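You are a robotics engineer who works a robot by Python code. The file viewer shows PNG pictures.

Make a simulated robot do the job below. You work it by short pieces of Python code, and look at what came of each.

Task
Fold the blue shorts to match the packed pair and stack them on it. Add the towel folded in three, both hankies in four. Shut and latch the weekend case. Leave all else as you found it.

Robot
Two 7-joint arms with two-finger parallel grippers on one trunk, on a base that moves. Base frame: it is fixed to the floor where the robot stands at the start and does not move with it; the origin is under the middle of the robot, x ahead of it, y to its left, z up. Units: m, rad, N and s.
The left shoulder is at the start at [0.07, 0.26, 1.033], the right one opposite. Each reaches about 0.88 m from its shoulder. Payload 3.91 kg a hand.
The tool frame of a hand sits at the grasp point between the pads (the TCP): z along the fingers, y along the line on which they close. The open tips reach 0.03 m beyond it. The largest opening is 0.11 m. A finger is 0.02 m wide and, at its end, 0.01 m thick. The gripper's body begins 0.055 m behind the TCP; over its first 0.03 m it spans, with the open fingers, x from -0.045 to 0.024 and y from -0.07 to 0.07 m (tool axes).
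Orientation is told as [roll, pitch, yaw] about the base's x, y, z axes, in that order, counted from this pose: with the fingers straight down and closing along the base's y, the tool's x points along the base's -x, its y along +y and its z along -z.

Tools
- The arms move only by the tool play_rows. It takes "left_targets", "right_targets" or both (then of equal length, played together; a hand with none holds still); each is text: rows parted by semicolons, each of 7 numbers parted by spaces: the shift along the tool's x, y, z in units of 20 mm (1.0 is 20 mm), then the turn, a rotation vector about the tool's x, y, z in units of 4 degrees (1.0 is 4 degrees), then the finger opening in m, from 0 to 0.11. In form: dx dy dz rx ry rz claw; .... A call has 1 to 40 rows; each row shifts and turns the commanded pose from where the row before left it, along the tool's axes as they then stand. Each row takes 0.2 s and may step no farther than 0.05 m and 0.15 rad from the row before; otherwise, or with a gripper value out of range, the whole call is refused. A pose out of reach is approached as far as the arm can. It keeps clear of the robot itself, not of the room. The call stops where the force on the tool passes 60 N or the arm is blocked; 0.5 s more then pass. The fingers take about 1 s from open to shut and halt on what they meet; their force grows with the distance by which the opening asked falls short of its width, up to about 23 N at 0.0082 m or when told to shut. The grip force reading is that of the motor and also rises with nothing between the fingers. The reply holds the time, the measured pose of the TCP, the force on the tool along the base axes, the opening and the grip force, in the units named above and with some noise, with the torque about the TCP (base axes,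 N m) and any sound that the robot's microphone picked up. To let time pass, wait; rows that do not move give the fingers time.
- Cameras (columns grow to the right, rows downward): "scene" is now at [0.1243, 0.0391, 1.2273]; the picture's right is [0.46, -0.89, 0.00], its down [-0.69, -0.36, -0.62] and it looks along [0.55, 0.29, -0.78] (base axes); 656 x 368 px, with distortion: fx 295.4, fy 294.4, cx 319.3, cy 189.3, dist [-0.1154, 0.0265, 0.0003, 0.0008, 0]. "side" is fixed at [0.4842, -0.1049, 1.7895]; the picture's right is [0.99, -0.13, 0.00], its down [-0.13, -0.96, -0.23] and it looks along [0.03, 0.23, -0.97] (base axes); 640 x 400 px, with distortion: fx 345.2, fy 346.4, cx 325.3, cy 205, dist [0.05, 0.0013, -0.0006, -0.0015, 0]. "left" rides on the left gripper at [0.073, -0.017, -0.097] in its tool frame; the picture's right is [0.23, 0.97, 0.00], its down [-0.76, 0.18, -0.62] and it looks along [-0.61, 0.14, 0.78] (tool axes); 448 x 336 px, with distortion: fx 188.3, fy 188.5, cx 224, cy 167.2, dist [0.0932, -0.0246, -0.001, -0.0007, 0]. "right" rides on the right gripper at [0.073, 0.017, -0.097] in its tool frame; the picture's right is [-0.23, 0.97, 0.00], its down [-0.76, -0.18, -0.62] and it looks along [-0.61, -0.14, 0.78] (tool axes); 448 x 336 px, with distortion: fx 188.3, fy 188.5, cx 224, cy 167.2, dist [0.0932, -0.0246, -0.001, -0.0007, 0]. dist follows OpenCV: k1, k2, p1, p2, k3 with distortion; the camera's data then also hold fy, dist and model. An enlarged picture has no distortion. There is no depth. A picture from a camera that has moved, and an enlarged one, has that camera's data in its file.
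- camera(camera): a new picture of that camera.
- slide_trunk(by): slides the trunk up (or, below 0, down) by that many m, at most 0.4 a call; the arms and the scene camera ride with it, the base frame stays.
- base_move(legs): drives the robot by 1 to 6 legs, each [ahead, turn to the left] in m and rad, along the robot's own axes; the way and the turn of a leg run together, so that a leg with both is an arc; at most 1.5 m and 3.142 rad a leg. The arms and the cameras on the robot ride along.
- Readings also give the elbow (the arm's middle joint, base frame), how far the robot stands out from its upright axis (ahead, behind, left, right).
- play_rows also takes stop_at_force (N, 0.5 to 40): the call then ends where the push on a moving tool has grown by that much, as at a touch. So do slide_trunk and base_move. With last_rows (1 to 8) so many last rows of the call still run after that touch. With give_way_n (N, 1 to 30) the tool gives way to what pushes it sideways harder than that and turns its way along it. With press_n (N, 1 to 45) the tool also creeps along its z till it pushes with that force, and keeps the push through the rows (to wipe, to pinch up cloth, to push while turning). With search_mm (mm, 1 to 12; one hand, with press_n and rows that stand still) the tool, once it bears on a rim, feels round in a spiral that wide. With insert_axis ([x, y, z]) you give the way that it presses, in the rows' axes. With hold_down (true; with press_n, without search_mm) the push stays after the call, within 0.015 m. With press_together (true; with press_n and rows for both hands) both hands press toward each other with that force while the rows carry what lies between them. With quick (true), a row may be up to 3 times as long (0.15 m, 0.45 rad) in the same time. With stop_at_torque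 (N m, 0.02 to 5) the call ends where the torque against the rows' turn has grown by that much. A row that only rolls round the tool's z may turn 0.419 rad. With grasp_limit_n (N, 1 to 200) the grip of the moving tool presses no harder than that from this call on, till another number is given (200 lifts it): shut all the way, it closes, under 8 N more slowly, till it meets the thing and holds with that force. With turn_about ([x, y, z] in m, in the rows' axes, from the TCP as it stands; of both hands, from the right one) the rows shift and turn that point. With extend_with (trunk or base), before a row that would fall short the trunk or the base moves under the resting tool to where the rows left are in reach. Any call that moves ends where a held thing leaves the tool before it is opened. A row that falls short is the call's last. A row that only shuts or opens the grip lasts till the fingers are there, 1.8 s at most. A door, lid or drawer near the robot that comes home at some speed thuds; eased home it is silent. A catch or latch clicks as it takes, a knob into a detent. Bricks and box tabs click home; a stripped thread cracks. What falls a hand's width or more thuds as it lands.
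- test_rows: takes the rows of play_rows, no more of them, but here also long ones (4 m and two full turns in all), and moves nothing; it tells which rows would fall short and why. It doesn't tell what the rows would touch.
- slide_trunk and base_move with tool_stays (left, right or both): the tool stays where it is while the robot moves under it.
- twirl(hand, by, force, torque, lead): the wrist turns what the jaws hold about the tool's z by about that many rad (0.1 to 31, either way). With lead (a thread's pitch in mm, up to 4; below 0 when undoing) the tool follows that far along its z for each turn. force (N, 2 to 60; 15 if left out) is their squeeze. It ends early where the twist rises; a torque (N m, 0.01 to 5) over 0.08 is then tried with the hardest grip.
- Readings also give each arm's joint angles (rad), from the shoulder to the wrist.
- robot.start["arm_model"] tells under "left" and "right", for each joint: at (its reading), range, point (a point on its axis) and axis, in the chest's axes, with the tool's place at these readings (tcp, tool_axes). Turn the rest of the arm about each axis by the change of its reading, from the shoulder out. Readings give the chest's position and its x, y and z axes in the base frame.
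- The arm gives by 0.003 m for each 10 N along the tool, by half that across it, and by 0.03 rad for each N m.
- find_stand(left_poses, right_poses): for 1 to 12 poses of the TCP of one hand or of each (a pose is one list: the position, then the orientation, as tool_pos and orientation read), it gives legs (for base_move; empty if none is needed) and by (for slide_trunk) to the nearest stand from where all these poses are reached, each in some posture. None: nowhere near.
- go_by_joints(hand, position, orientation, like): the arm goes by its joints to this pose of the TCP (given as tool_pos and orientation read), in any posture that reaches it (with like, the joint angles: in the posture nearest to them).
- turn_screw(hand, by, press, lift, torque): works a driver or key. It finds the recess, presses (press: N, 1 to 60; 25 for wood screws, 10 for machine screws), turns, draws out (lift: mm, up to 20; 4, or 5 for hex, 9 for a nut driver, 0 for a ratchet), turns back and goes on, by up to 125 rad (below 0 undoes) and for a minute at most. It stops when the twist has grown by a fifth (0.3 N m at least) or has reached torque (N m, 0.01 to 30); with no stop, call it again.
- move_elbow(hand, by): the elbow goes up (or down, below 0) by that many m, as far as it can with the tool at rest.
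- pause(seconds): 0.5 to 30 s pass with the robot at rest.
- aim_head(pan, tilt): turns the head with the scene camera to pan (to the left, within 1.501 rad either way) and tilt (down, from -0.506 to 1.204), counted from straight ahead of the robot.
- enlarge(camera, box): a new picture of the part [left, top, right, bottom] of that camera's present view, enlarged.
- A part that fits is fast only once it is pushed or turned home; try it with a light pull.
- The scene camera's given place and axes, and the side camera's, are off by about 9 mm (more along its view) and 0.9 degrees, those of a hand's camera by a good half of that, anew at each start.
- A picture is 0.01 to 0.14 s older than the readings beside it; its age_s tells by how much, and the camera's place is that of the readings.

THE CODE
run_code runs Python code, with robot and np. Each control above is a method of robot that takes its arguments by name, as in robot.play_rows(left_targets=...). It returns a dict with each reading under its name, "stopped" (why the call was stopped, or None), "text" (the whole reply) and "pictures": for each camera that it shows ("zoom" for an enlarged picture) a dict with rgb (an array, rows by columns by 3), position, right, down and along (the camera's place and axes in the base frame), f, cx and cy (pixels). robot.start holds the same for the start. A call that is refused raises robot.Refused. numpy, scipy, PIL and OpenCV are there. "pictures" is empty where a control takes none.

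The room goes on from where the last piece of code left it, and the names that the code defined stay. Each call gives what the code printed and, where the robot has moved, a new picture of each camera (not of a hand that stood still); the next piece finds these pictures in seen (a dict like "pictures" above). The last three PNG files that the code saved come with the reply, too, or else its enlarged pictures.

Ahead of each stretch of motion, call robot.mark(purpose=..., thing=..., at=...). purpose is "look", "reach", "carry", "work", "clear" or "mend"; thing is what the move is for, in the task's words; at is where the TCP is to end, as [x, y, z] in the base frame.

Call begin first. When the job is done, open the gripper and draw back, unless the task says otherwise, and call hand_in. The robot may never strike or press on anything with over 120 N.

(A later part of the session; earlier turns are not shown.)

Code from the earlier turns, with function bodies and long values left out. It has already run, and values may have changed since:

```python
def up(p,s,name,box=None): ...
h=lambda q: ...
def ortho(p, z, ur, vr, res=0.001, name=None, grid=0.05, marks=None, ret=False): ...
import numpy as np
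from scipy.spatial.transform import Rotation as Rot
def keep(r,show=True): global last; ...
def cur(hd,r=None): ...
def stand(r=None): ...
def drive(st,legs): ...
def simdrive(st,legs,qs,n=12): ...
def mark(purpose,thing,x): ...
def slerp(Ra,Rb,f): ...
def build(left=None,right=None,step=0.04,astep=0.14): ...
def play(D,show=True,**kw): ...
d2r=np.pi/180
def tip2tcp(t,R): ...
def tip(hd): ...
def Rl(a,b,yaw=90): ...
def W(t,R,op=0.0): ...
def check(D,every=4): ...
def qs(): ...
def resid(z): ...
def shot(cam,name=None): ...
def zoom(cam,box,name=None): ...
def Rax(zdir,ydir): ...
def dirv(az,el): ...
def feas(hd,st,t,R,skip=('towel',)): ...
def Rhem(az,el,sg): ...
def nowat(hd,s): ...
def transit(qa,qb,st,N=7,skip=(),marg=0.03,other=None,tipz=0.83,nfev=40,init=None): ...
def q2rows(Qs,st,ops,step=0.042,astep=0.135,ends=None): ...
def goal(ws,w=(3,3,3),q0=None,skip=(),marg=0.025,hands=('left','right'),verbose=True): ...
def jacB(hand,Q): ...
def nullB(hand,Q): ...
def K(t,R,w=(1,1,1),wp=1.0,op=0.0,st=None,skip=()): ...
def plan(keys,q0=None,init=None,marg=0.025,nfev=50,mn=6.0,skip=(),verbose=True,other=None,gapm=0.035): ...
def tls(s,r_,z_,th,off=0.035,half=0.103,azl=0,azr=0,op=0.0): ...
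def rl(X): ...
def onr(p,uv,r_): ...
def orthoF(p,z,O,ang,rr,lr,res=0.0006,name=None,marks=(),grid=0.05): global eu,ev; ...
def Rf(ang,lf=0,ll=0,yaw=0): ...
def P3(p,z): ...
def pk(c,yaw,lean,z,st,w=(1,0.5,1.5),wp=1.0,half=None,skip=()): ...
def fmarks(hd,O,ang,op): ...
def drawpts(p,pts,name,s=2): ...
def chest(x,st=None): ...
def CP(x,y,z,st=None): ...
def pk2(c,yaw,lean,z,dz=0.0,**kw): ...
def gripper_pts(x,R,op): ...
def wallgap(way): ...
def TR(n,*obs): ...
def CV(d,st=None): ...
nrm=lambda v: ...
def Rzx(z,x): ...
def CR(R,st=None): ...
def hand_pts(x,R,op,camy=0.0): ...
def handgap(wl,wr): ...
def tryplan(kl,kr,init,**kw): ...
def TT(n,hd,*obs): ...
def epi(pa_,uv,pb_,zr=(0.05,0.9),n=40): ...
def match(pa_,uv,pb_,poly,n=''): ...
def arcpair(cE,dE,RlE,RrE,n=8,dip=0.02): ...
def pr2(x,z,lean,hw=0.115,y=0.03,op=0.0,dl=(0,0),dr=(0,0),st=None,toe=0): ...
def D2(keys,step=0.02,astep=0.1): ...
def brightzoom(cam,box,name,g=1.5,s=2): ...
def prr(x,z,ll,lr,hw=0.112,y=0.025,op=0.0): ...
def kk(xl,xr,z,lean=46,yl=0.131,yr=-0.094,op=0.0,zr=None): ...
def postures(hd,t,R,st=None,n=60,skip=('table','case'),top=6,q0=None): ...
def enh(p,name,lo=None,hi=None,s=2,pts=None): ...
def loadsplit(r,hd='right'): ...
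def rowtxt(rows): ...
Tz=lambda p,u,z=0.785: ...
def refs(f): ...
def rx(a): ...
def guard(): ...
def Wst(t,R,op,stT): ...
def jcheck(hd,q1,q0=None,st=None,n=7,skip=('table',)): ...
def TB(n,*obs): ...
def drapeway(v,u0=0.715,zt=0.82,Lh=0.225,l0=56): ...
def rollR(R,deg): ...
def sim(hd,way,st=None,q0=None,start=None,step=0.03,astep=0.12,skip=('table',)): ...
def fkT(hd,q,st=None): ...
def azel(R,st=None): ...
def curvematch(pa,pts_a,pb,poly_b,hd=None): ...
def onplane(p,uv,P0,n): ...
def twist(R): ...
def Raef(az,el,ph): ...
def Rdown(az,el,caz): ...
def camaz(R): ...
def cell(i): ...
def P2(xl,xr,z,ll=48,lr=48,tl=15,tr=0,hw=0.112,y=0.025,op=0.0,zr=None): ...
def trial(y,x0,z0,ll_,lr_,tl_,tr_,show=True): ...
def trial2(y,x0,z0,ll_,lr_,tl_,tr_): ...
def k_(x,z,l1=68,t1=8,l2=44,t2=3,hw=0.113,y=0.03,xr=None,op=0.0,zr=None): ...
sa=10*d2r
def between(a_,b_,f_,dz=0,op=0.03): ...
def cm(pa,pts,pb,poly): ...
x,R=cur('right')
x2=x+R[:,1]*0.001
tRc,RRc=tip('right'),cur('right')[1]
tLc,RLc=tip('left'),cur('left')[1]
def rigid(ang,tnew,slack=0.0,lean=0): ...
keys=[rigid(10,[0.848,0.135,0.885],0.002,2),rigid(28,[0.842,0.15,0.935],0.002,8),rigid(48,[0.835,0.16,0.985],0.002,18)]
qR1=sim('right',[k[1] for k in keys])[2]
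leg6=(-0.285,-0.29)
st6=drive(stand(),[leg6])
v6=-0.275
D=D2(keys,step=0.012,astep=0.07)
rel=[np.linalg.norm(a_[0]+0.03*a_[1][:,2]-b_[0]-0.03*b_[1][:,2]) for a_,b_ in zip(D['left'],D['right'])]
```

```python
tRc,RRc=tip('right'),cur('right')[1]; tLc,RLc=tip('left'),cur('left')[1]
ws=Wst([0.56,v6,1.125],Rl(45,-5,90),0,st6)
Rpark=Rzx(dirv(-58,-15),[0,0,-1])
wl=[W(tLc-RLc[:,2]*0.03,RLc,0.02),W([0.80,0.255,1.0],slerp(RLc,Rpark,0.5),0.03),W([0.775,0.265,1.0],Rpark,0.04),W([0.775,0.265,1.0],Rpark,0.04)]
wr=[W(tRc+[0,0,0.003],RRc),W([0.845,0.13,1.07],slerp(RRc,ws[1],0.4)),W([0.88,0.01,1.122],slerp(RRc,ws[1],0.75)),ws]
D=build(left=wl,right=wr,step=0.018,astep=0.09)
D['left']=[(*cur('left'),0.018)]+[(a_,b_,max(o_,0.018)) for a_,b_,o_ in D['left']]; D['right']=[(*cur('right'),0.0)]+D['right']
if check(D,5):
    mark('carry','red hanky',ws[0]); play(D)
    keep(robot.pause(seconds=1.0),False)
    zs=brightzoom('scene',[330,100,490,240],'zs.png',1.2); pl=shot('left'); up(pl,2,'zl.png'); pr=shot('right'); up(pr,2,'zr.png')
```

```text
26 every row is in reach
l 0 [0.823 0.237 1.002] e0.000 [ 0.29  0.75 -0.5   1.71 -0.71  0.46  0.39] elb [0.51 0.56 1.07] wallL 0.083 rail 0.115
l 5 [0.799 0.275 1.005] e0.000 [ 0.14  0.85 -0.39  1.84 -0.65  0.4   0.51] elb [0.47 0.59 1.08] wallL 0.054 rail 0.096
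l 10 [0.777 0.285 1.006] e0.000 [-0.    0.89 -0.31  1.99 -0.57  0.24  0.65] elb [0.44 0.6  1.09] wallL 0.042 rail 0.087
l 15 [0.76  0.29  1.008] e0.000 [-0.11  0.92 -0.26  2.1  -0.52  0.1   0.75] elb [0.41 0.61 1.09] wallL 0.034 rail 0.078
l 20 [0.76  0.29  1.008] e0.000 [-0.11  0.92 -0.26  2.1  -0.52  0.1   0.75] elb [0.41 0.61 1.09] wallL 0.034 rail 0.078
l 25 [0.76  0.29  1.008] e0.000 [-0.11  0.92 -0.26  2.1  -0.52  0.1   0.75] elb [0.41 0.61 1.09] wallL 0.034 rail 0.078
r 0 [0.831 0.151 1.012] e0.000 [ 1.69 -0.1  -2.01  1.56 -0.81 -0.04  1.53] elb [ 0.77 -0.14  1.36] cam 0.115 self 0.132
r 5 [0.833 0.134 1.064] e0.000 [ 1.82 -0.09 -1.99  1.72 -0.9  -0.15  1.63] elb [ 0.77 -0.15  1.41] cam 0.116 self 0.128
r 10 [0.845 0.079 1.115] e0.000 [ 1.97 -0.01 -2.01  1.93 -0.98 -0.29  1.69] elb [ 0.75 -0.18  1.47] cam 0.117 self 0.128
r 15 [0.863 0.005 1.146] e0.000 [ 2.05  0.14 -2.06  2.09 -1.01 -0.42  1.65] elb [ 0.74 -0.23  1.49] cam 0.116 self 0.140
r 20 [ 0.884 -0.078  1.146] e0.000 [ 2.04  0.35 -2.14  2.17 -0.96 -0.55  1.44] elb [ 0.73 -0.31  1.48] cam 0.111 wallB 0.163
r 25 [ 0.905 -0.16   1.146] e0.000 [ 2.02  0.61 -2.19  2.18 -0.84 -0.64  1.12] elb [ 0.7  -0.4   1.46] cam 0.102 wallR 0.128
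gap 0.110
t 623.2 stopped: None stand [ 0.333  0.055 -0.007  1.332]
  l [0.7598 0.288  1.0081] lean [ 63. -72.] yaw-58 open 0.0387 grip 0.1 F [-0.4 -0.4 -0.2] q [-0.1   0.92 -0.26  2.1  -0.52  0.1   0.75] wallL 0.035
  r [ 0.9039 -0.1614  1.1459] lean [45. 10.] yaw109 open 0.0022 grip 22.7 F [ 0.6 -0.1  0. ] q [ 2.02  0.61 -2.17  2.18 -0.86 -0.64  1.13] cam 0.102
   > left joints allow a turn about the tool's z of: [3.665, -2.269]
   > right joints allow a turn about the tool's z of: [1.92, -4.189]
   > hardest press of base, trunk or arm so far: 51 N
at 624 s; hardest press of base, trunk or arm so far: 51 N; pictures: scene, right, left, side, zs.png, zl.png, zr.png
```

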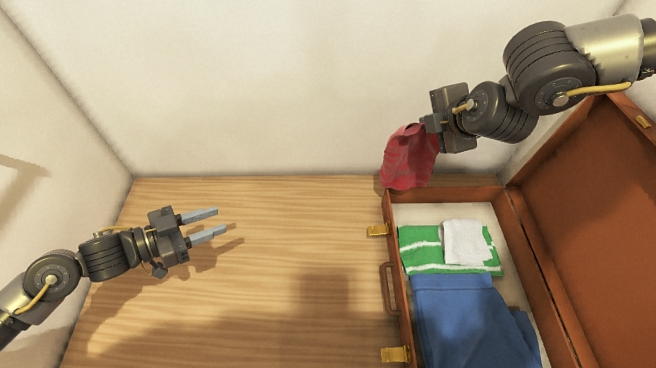

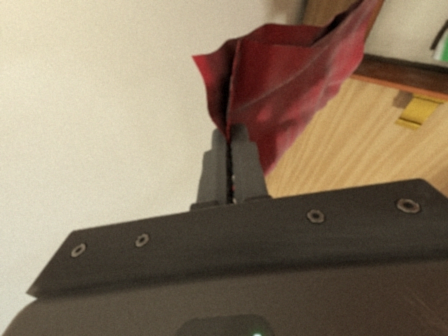

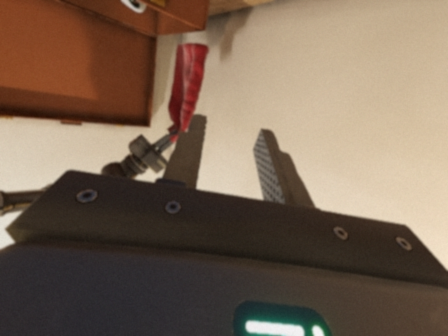

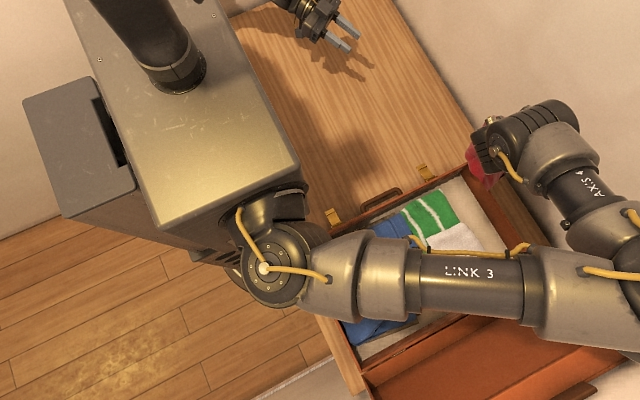

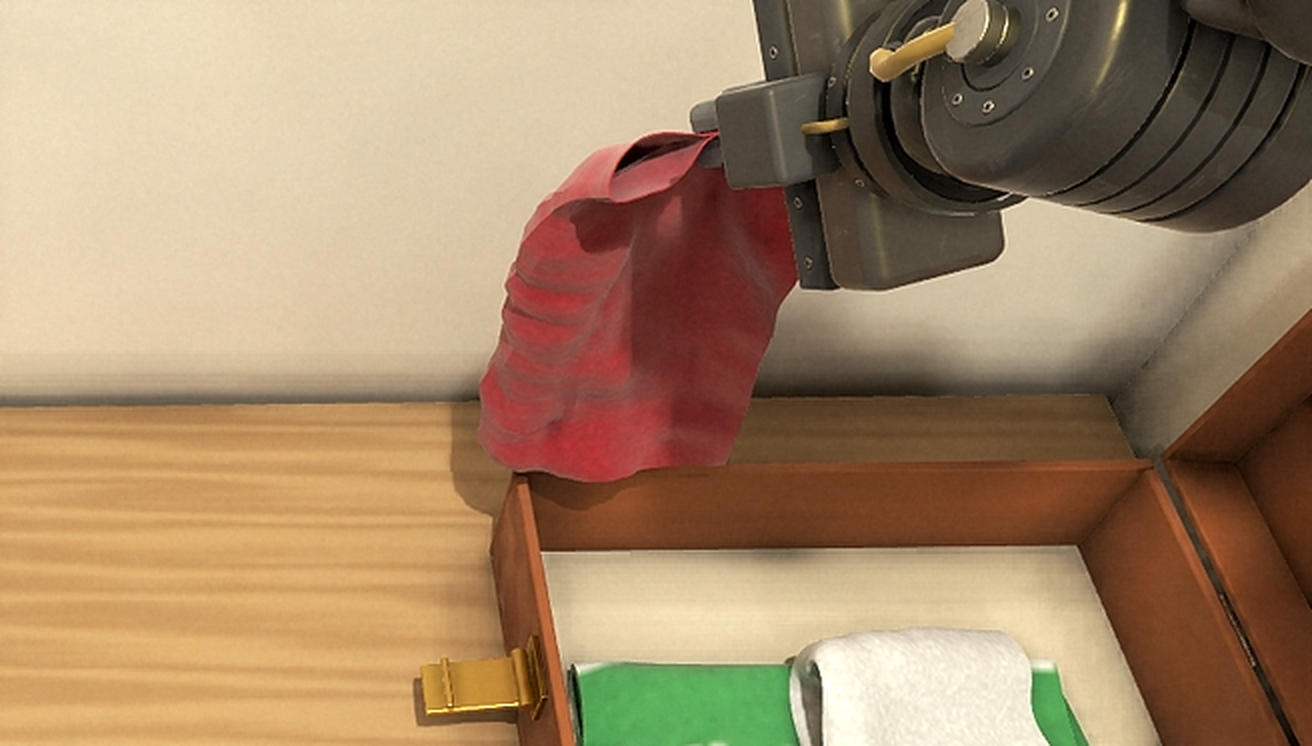

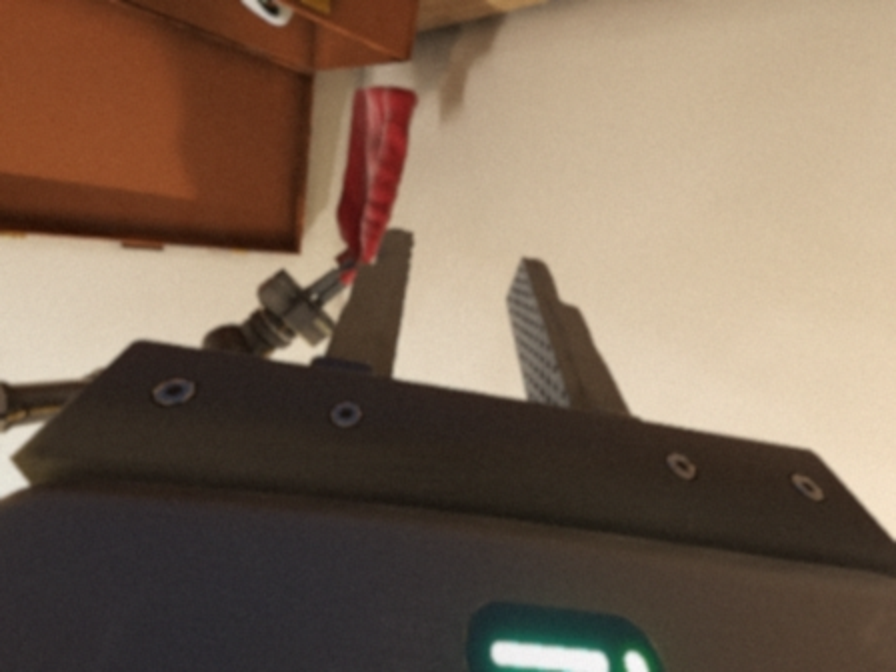

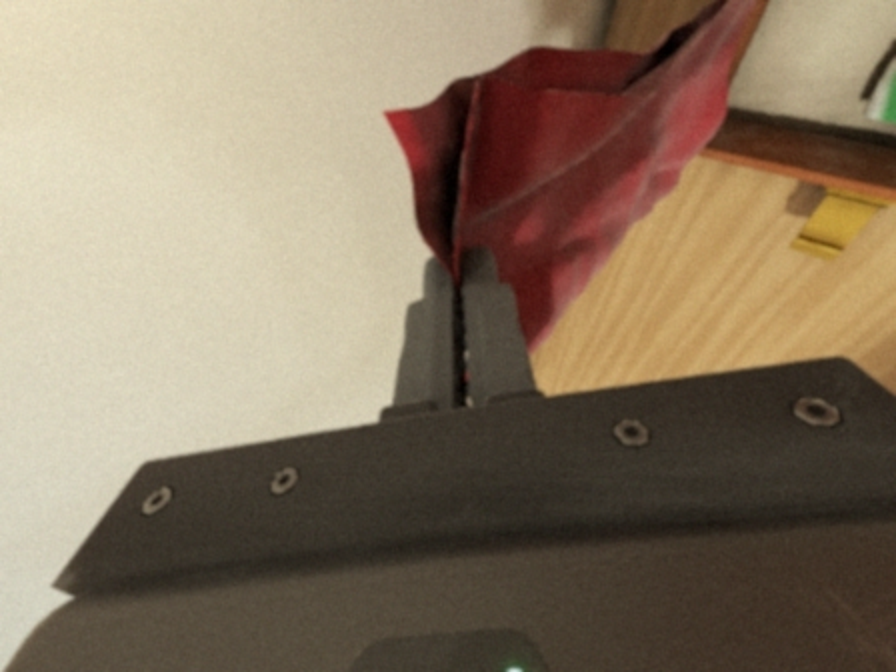

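```python
simdrive(stand(),[leg6],qs(),6)
mark('carry','red hanky',tip2tcp(np.array([0.56,v6,1.125]),Rl(45,-5,90)))
keep(robot.base_move(legs=[list(leg6)])); keep(robot.pause(seconds=1.5),False)
print(tip('right'))
zs=brightzoom('scene',[310,90,490,240],'zs.png',1.2); pl=shot('left'); up(pl,2,'zl.png'); pr=shot('right'); up(pr,2,'zr.png')
```

```text
[ 0.33  0.06 -0.01  1.33] col0.279 l [0.76 0.29 1.01] wallL 0.035 r [ 0.9  -0.16  1.15] cam 0.102
[ 0.28  0.06 -0.07  1.33] col0.228 l [0.72 0.27 1.01] wallL 0.038 r [ 0.83 -0.19  1.15] cam 0.102
[ 0.22  0.06 -0.12  1.33] col0.179 l [0.67 0.24 1.01] wallL 0.04 r [ 0.76 -0.22  1.15] wallR 0.094
[ 0.16  0.07 -0.18  1.33] col0.129 l [0.62 0.23 1.01] wallL 0.041 r [ 0.69 -0.24  1.15] wallR 0.086
[ 0.11  0.08 -0.24  1.33] col0.081 l [0.58 0.21 1.01] wallL 0.04 r [ 0.61 -0.26  1.15] wallR 0.082
[ 0.05  0.1  -0.3   1.33] col0.033 l [0.53 0.2  1.01] wallL 0.037 r [ 0.54 -0.27  1.15] wallR 0.083
t 627.0 stopped: None stand [ 0.041  0.099 -0.279  1.332]
  l [0.5152 0.2079 1.0079] lean [ 46. -74.] yaw-74 open 0.0387 grip 0.2 F [-0.5 -0.2 -0.1] q [-0.1   0.92 -0.26  2.1  -0.52  0.1   0.75] wallL 0.034
  r [ 0.5335 -0.2636  1.1453] lean [45. -5.] yaw93 open 0.0022 grip 23.1 F [ 0.7 -0.1 -0.3] q [ 2.02  0.61 -2.17  2.18 -0.86 -0.64  1.13] wallR 0.087
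   > hardest press of base, trunk or arm so far: 51 N
[ 0.5537 -0.2656  1.1248]
at 629 s; hardest press of base, trunk or arm so far: 51 N; pictures: scene, right, left, side, zs.png, zl.png, zr.png
```

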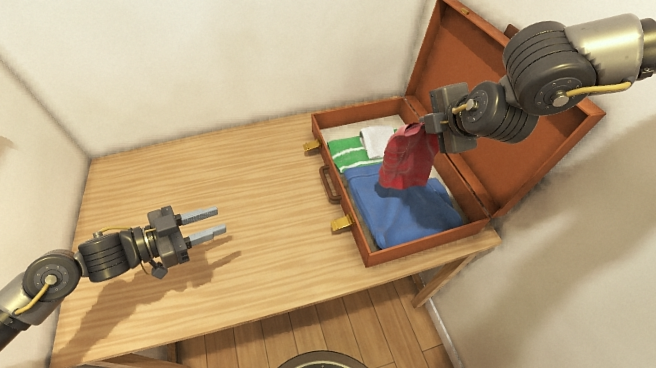

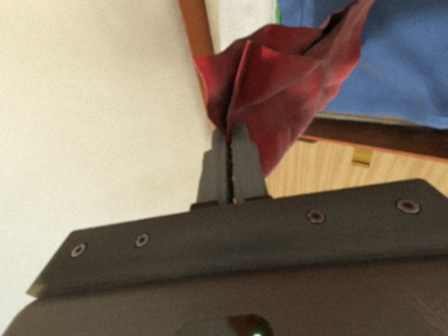

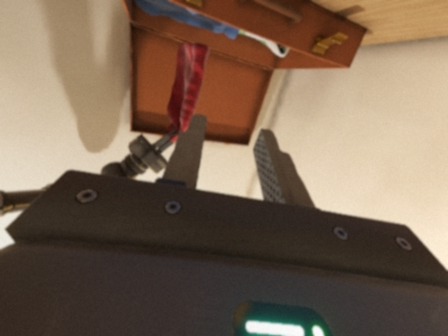

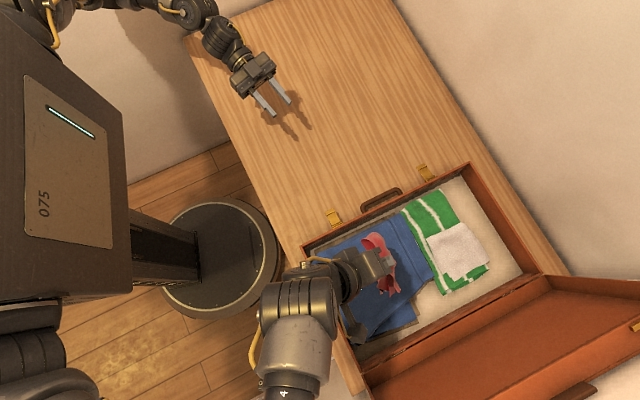

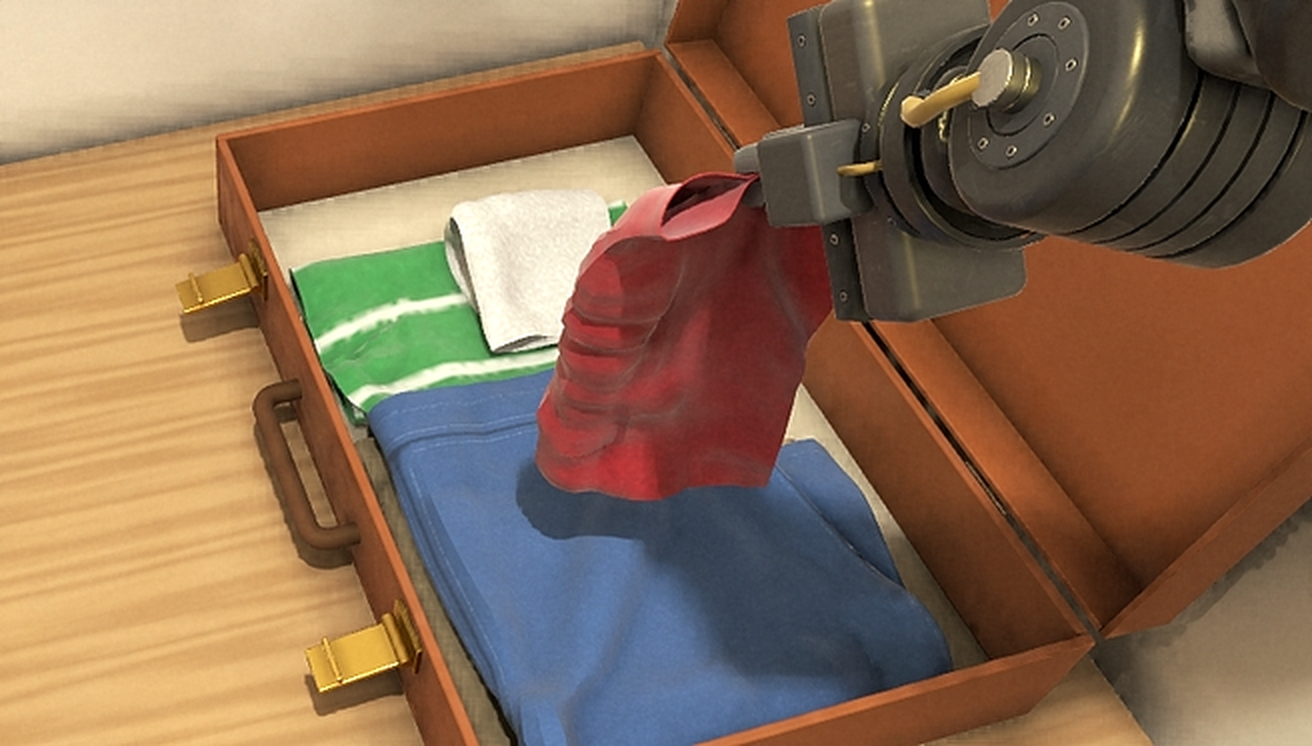

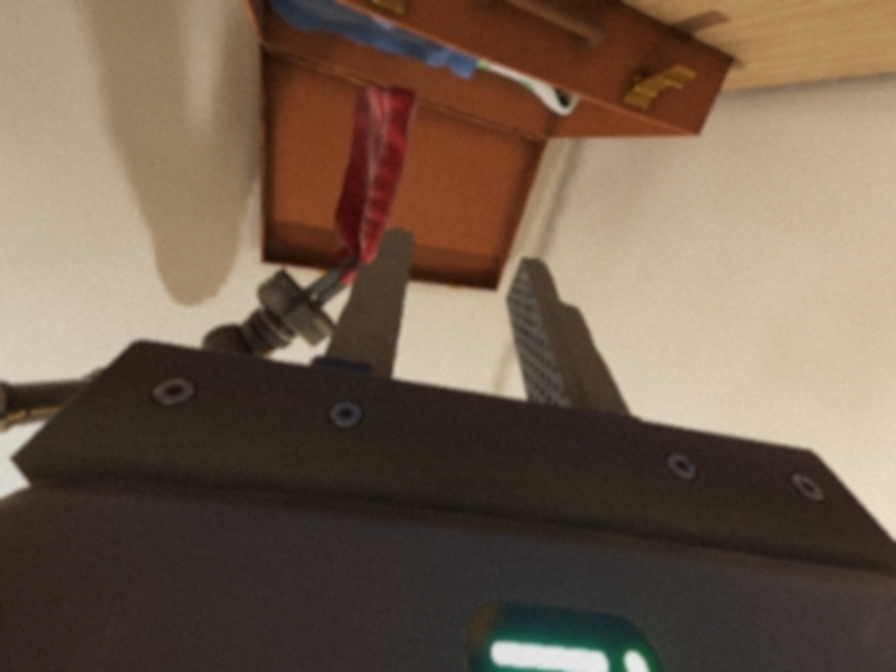

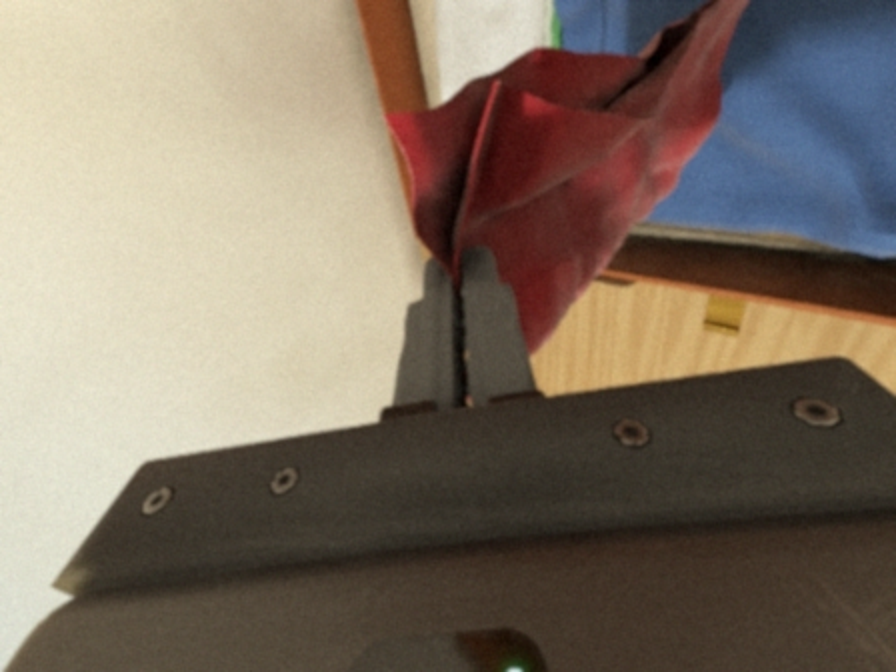

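```python
zl=brightzoom('left',[140,20,260,150],'zl.png',1.5); zd=brightzoom('side',[330,205,450,345],'zd.png',1.5); zr=brightzoom('right',[180,0,400,150],'zr.png',1.4)
```

```text
at 629 s; hardest press of base, trunk or arm so far: 51 N; pictures: zl.png, zd.png, zr.png
```

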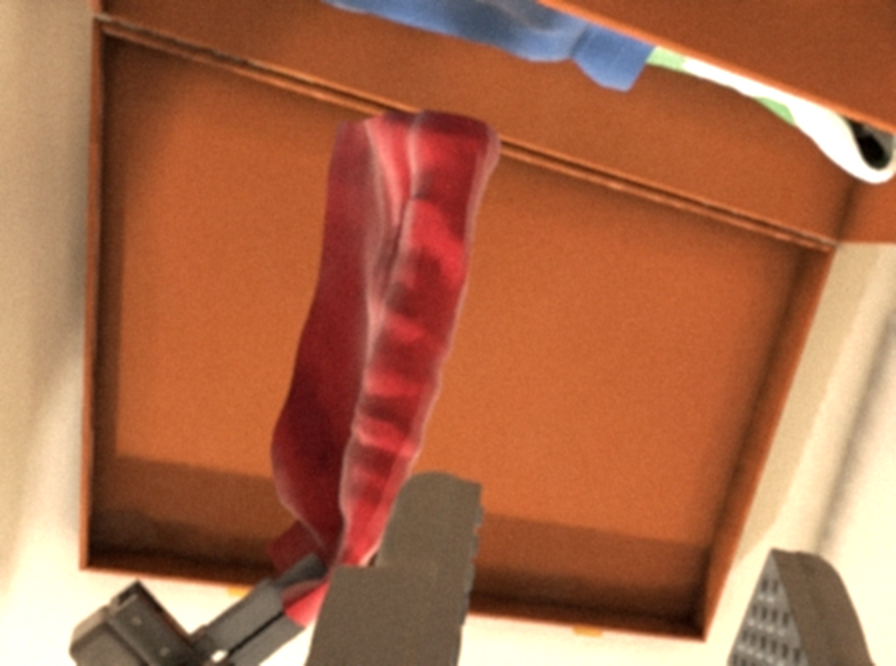

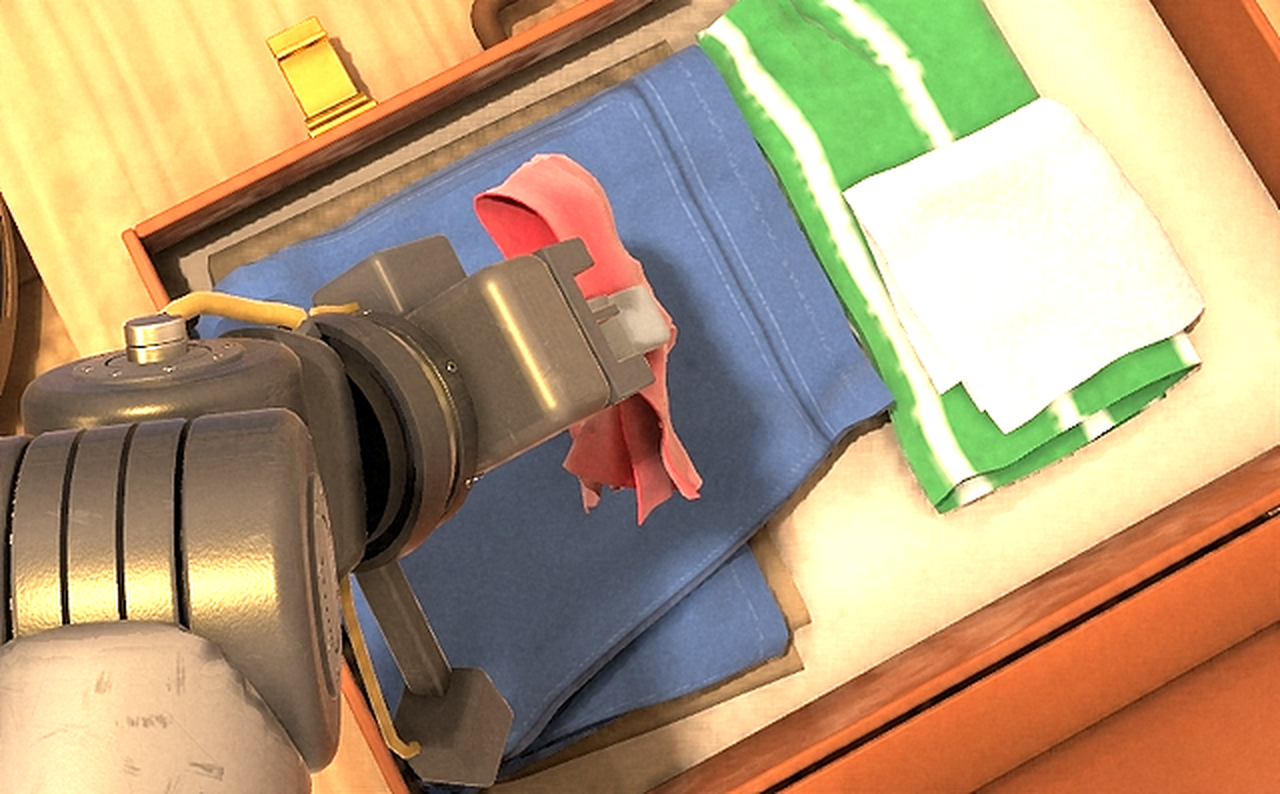

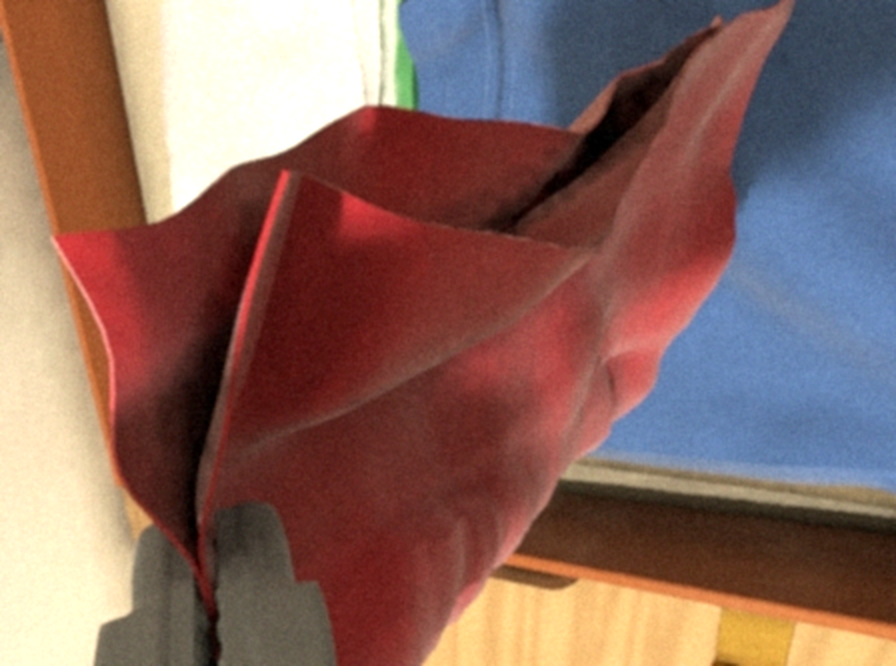

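```python
print(tip('right'))
TB('hem open corner',(zs,h((770,485))),(zd,h((588,513))),(zl,h((340,123))))
TB('hem open corner s+d',(zs,h((770,485))),(zd,h((588,513))))
TB('hem fold end',(zs,h((538,465))),(zl,h((497,150))))
TB('hem mid',(zs,h((650,499))),(zl,h((385,113))))
TB('top far corner',(zd,h((699,498))),(zr,h((53,238))))
TB('top near corner',(zd,h((640,524))),(zr,h((286,171))))
TB('top fold end',(zd,h((476,200))),(zs,h((665,228))))
TB('shorts far-left',(zs,h((372,405))),(zd,h((697,45))),(zl,h((628,90))))
TB('shorts leg corner',(zs,h((815,440))),(zd,h((788,650))))
print('shorts far right',Tz(zd,(890,403),0.82).round(3))
TB('case far-left rim',(zs,h((218,137))),(pl,h((698,135))))
TB('case near-right rim',(zs,h((1092,645))),(zl,h((97,18))))
im=ortho(zd,0.82,(0.40,0.95),(-0.50,-0.12),0.0006,'o.png')
```

```text
[ 0.5537 -0.2656  1.1248]
hem open corner [ 0.539 -0.337  0.897] [0.0032 0.0006 0.0037]
hem open corner s+d [ 0.538 -0.338  0.894] [0.001 0.001]
hem fold end [ 0.592 -0.216  0.9  ] [0.0079 0.0079]
hem mid [ 0.551 -0.27   0.894] [0.0039 0.0039]
top far corner [ 0.54  -0.325  1.149] [0.0006 0.0006]
top near corner [ 0.523 -0.326  1.127] [0.0005 0.0005]
top fold end [ 0.525 -0.209  1.134] [0.0014 0.0014]
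shorts far-left [ 0.667 -0.166  0.876] [0.0175 0.0241 0.0275]
shorts leg corner [ 0.606 -0.439  0.811] [0.0042 0.0042]
shorts far right [ 0.702 -0.364  0.82 ]
case far-left rim [ 0.948 -0.127  0.863] [0.0008 0.0008]
case near-right rim [ 0.411 -0.473  0.866] [0.0033 0.0033]
at 629 s; hardest press of base, trunk or arm so far: 51 N; pictures: o.png
```

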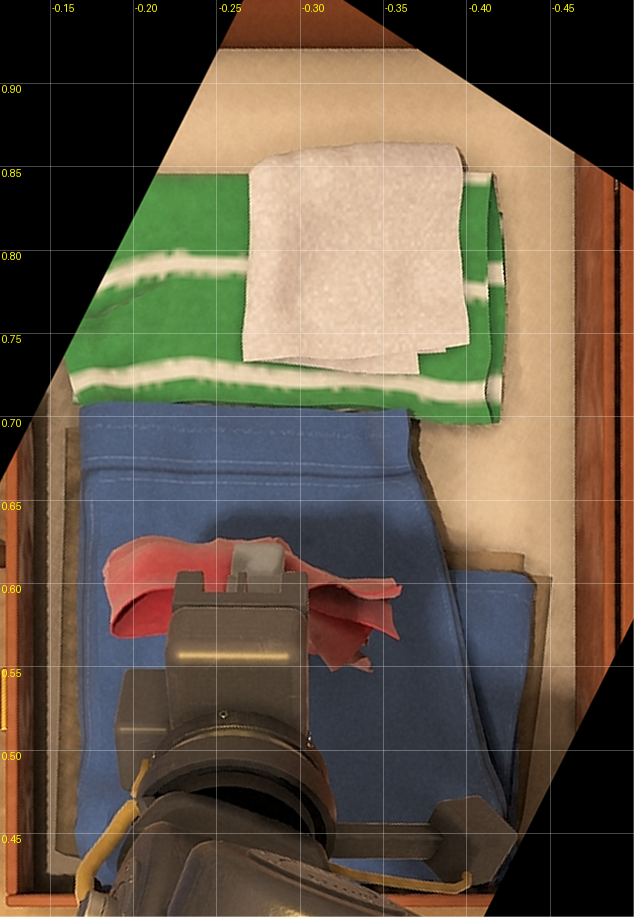

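```python
guard()
v6=-0.268
way=[W([0.535,v6,1.075],Rl(45,-4,93)),W([0.545,v6,1.052],Rl(44,-4,93)),W([0.58,v6,1.028],Rl(42,-4,92)),W([0.632,v6,0.987],Rl(40,-4,91)),W([0.692,v6,0.925],Rl(38,-4,90))]
D=build(right=way,step=0.013)
if check(D,5):
    mark('work','red hanky',way[-1][0]); play(D)
    zs=brightzoom('scene',[325,110,475,235],'zs.png',1.3); zd=brightzoom('side',[330,205,450,345],'zd.png',1.5); pr=shot('right'); up(pr,2,'zr.png'); zl=brightzoom('left',[140,0,300,110],'zl0.png',1.5) if False else None
```

```text
restored ['rel']
24 every row is in reach
r 0 [ 0.529 -0.264  1.136] e0.000 [ 1.99  0.62 -2.18  2.19 -0.85 -0.67  1.11] elb [ 0.27 -0.44  1.45] wallR 0.085 cam 0.101
r 5 [ 0.519 -0.266  1.085] e0.000 [ 1.87  0.64 -2.21  2.18 -0.75 -0.78  0.98] elb [ 0.28 -0.45  1.41] wallR 0.076 cam 0.094
r 10 [ 0.56  -0.266  1.05 ] e0.000 [ 1.78  0.58 -2.19  1.98 -0.67 -0.69  0.88] elb [ 0.3  -0.44  1.38] wallR 0.091 cam 0.095
r 15 [ 0.604 -0.266  1.017] e0.000 [ 1.69  0.5  -2.19  1.76 -0.6  -0.59  0.8 ] elb [ 0.32 -0.42  1.36] lid 0.098 cam 0.098
r 20 [ 0.647 -0.266  0.975] e0.000 [ 1.6   0.4  -2.19  1.5  -0.53 -0.48  0.73] elb [ 0.35 -0.39  1.32] lid 0.092 cam 0.101
r 23 [ 0.674 -0.266  0.949] e0.000 [ 1.53  0.33 -2.19  1.32 -0.49 -0.39  0.69] elb [ 0.36 -0.37  1.3 ] case 0.076 lid 0.101
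gap 0.390
t 634.6 stopped: None stand [ 0.04   0.099 -0.279  1.333]
  l [0.5144 0.208  1.0084] lean [ 46. -74.] yaw-74 open 0.0387 grip 0.0 F [-0.5 -0.3 -0.2] q [-0.1   0.92 -0.26  2.1  -0.52  0.1   0.75] wallL 0.033
  r [ 0.6729 -0.2653  0.9485] lean [38. -5.] yaw92 open 0.0022 grip 23.4 F [ 0.4 -0.1 -0.5] q [ 1.5   0.35 -2.12  1.32 -0.52 -0.42  0.64] case 0.076
   > right joints allow a turn about the tool's z of: [5.236, -3.84]
   > hardest press of base, trunk or arm so far: 51 N
at 635 s; hardest press of base, trunk or arm so far: 51 N; pictures: scene, right, side, zs.png, zd.png, zr.png
```

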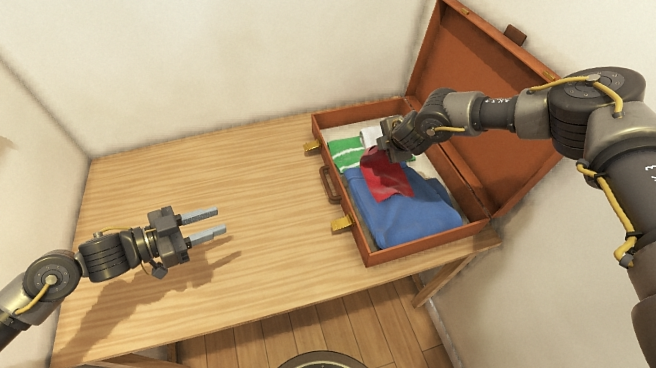

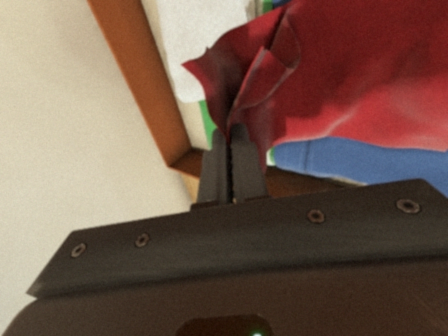

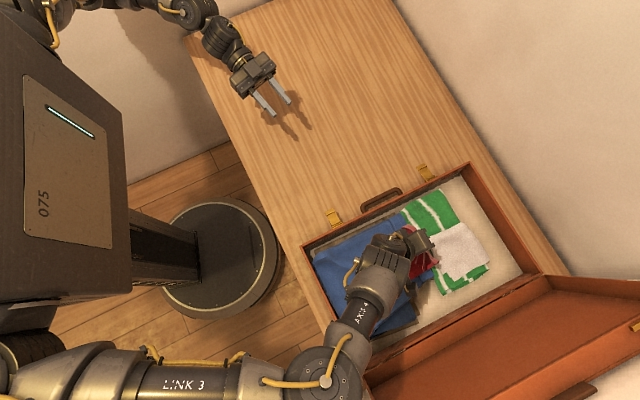

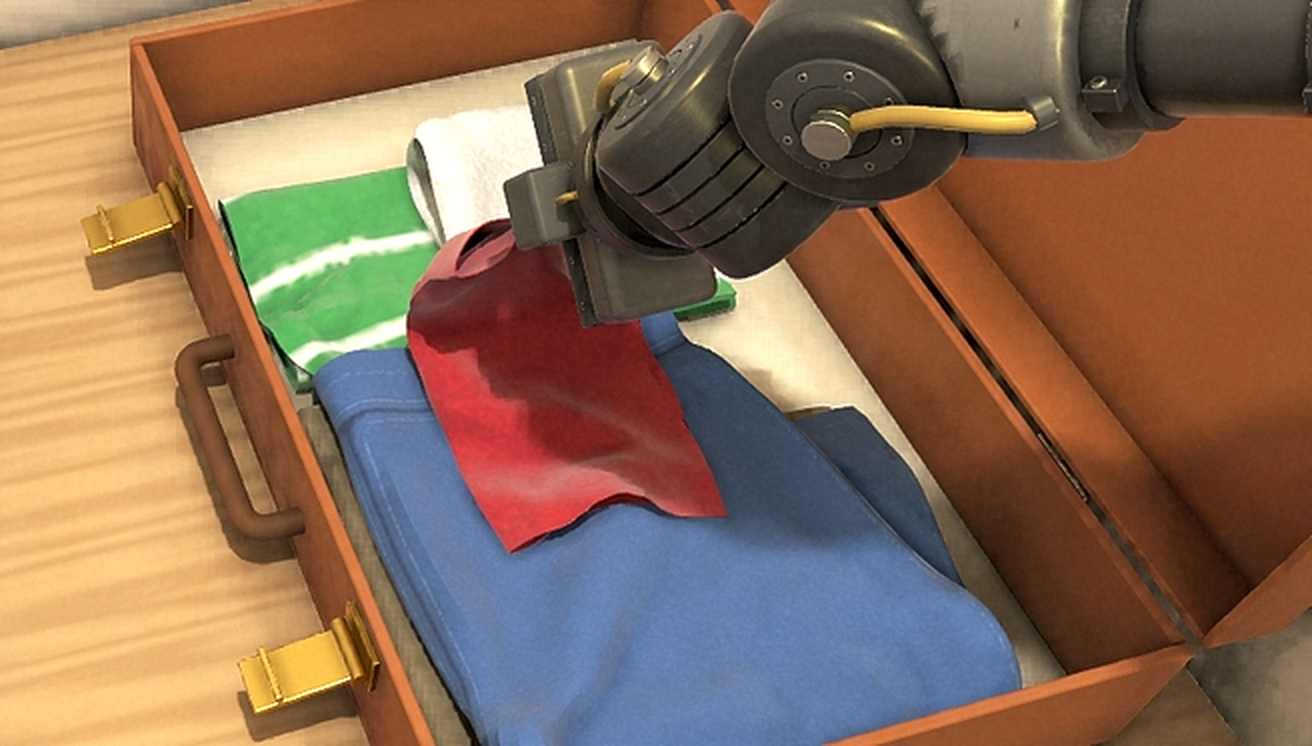

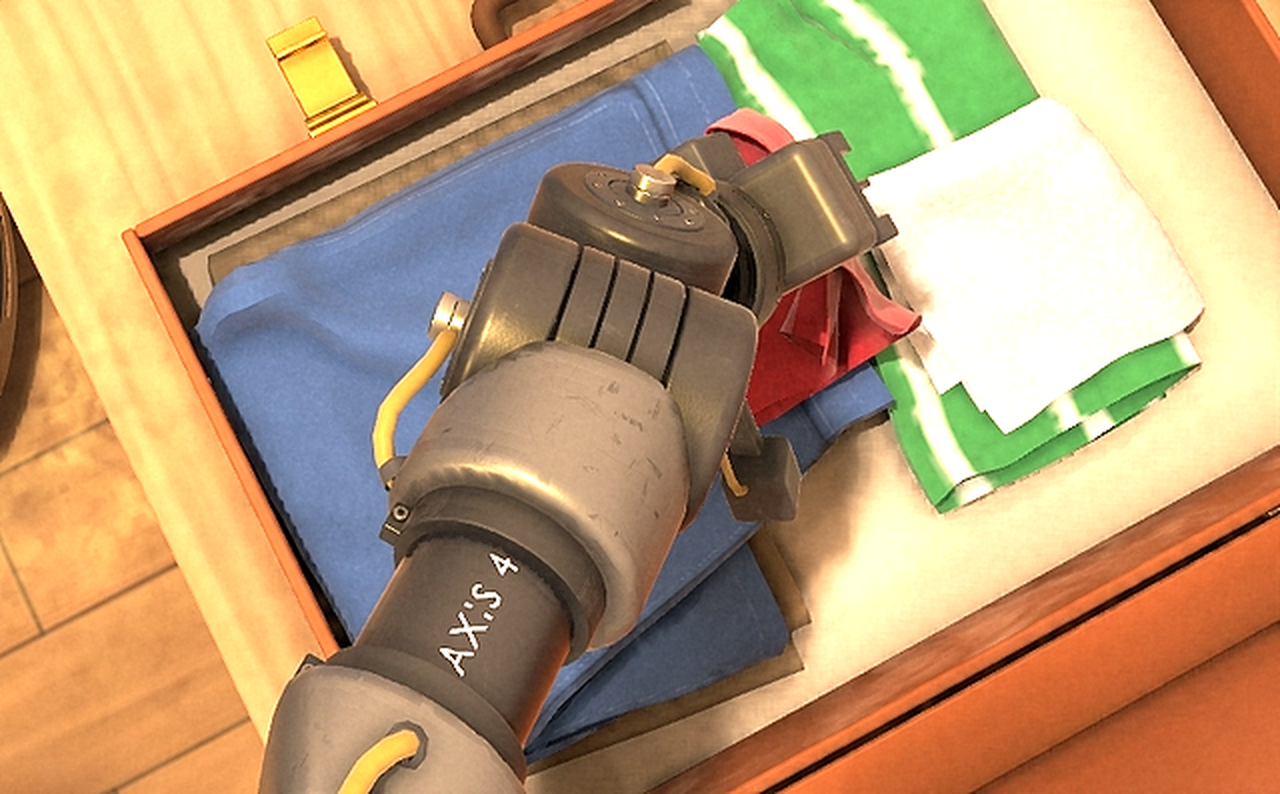

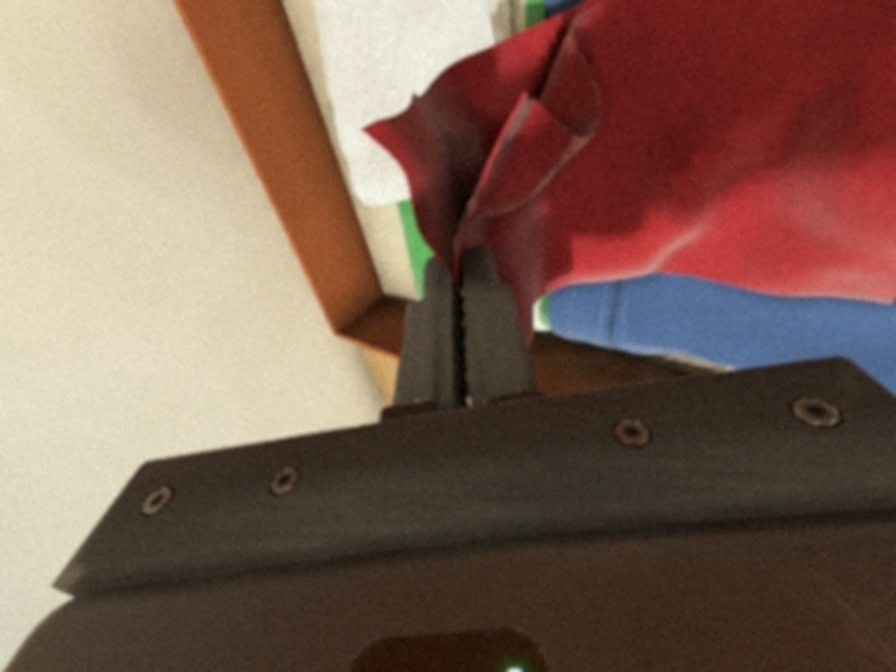

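```python
zr=brightzoom('right',[160,0,340,150],'zr.png',1.9); zd=brightzoom('side',[390,225,440,280],'zd.png',1.7); zl=brightzoom('left',[170,0,330,120],'zl.png',1.6)
for u in [(511,553),(625,495),(725,515)]: print('hem',Tz(zs,u,0.822).round(3))
print(tip('right'))
```

```text
hem [ 0.568 -0.219  0.822]
hem [ 0.585 -0.288  0.822]
hem [ 0.559 -0.331  0.822]
[ 0.6914 -0.2672  0.9249]
at 635 s; hardest press of base, trunk or arm so far: 51 N; pictures: zr.png, zd.png, zl.png
```

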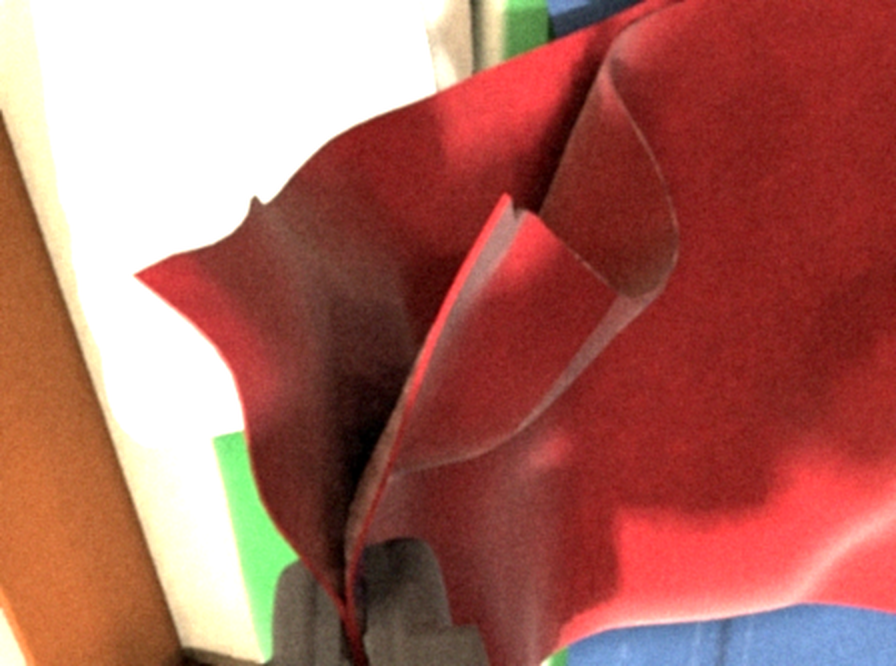

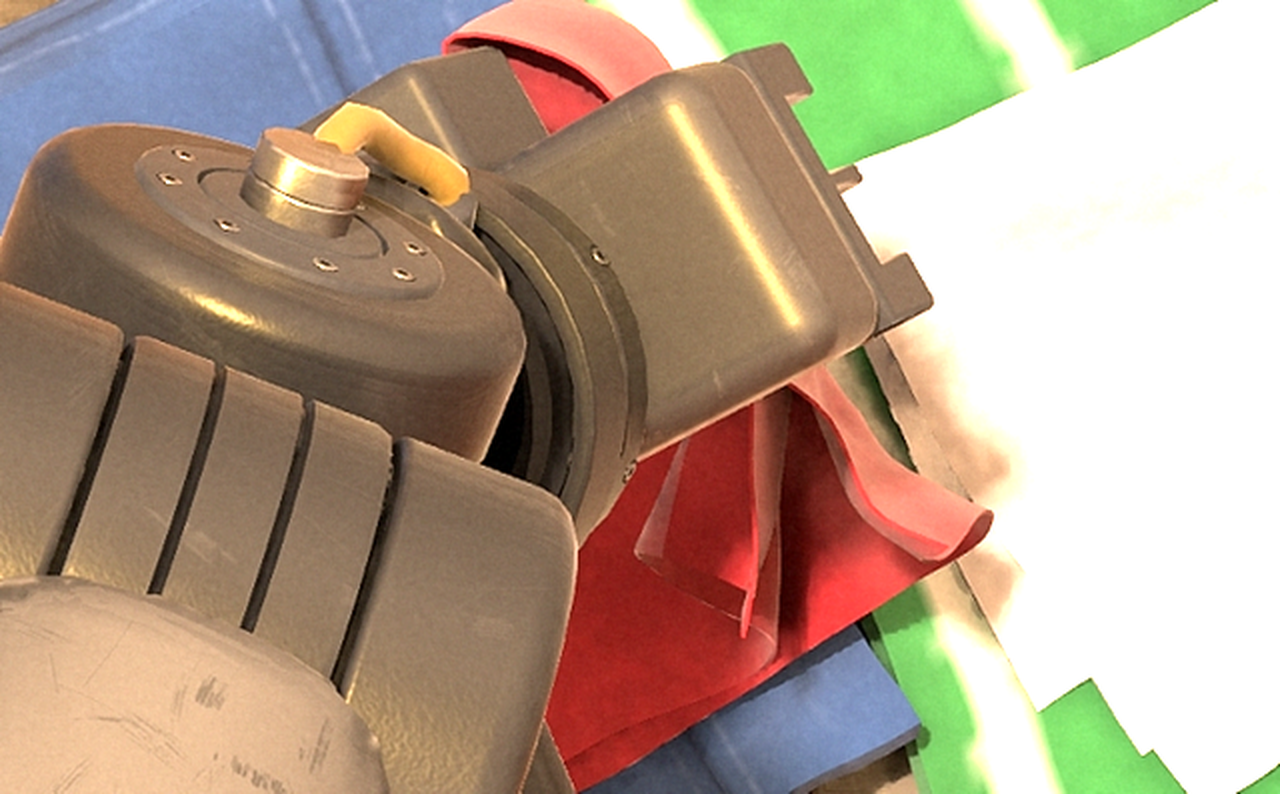

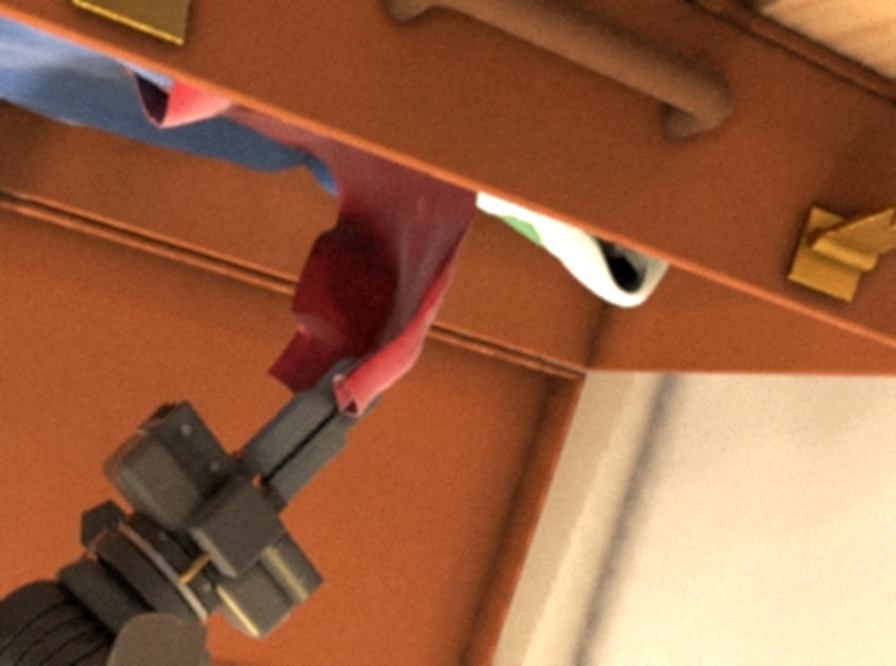

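```python
v6=-0.272
way=[W([0.648,-0.269,0.908],rollR(Rl(39,-9,90),8)),W([0.614,v6,0.880],rollR(Rl(43,-10,90),10)),W([0.595,v6,0.858],rollR(Rl(45,-10,90),8))]
D=build(right=way,step=0.011)
print([round(float(hand_pts(*w,camy=0.017)[:,2].min()),3) for w in way], wallgap(D['right']))
if check(D,5):
    mark('work','red hanky',way[-1][0]); play(D)
    zs=brightzoom('scene',[335,135,455,225],'zs.png',1.4); zd=brightzoom('side',[350,215,440,315],'zd.png',1.6); zr=brightzoom('right',[100,0,380,200],'zr.png',1.7)
```

```text
[0.901, 0.873, 0.85] {'caseL': np.float64(0.062), 'caseF': np.float64(0.244), 'caseR': np.float64(0.134), 'caseN': np.float64(0.047), 'lidrim': np.float64(0.135)}
13 every row is in reach
r 0 [ 0.664 -0.265  0.945] e0.000 [ 1.49  0.37 -2.12  1.36 -0.53 -0.46  0.67] elb [ 0.35 -0.38  1.29] case 0.072 lid 0.092
r 5 [ 0.622 -0.265  0.925] e0.000 [ 1.45  0.42 -2.12  1.51 -0.54 -0.68  0.8 ] elb [ 0.34 -0.39  1.27] case 0.049 lid 0.081
r 10 [ 0.587 -0.267  0.894] e0.000 [ 1.38  0.46 -2.2   1.6  -0.33 -0.84  0.73] elb [ 0.32 -0.41  1.25] case 0.012 lid 0.077
r 12 [ 0.574 -0.267  0.879] e0.000 [ 1.36  0.47 -2.26  1.62 -0.22 -0.88  0.67] elb [ 0.32 -0.41  1.24] case -0.005 lid 0.078
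gap 0.390
t 637.9 stopped: None stand [ 0.04   0.098 -0.279  1.332]
  l [0.5143 0.2079 1.0085] lean [ 46. -74.] yaw-74 open 0.0387 grip 0.2 F [-0.6 -0.2  0. ] q [-0.1   0.92 -0.26  2.1  -0.52  0.1   0.75] wallL 0.033
  r [ 0.5739 -0.2679  0.8791] lean [ 46. -13.] yaw84 open 0.0022 grip 22.9 F [ 0.6  0.1 -0.3] q [ 1.32  0.5  -2.18  1.62 -0.23 -0.89  0.6 ] case -0.005
   > right joints allow a turn about the tool's z of: [4.887, -3.84]
   > hardest press of base, trunk or arm so far: 51 N
at 638 s; hardest press of base, trunk or arm so far: 51 N; pictures: scene, right, side, zs.png, zd.png, zr.png
```

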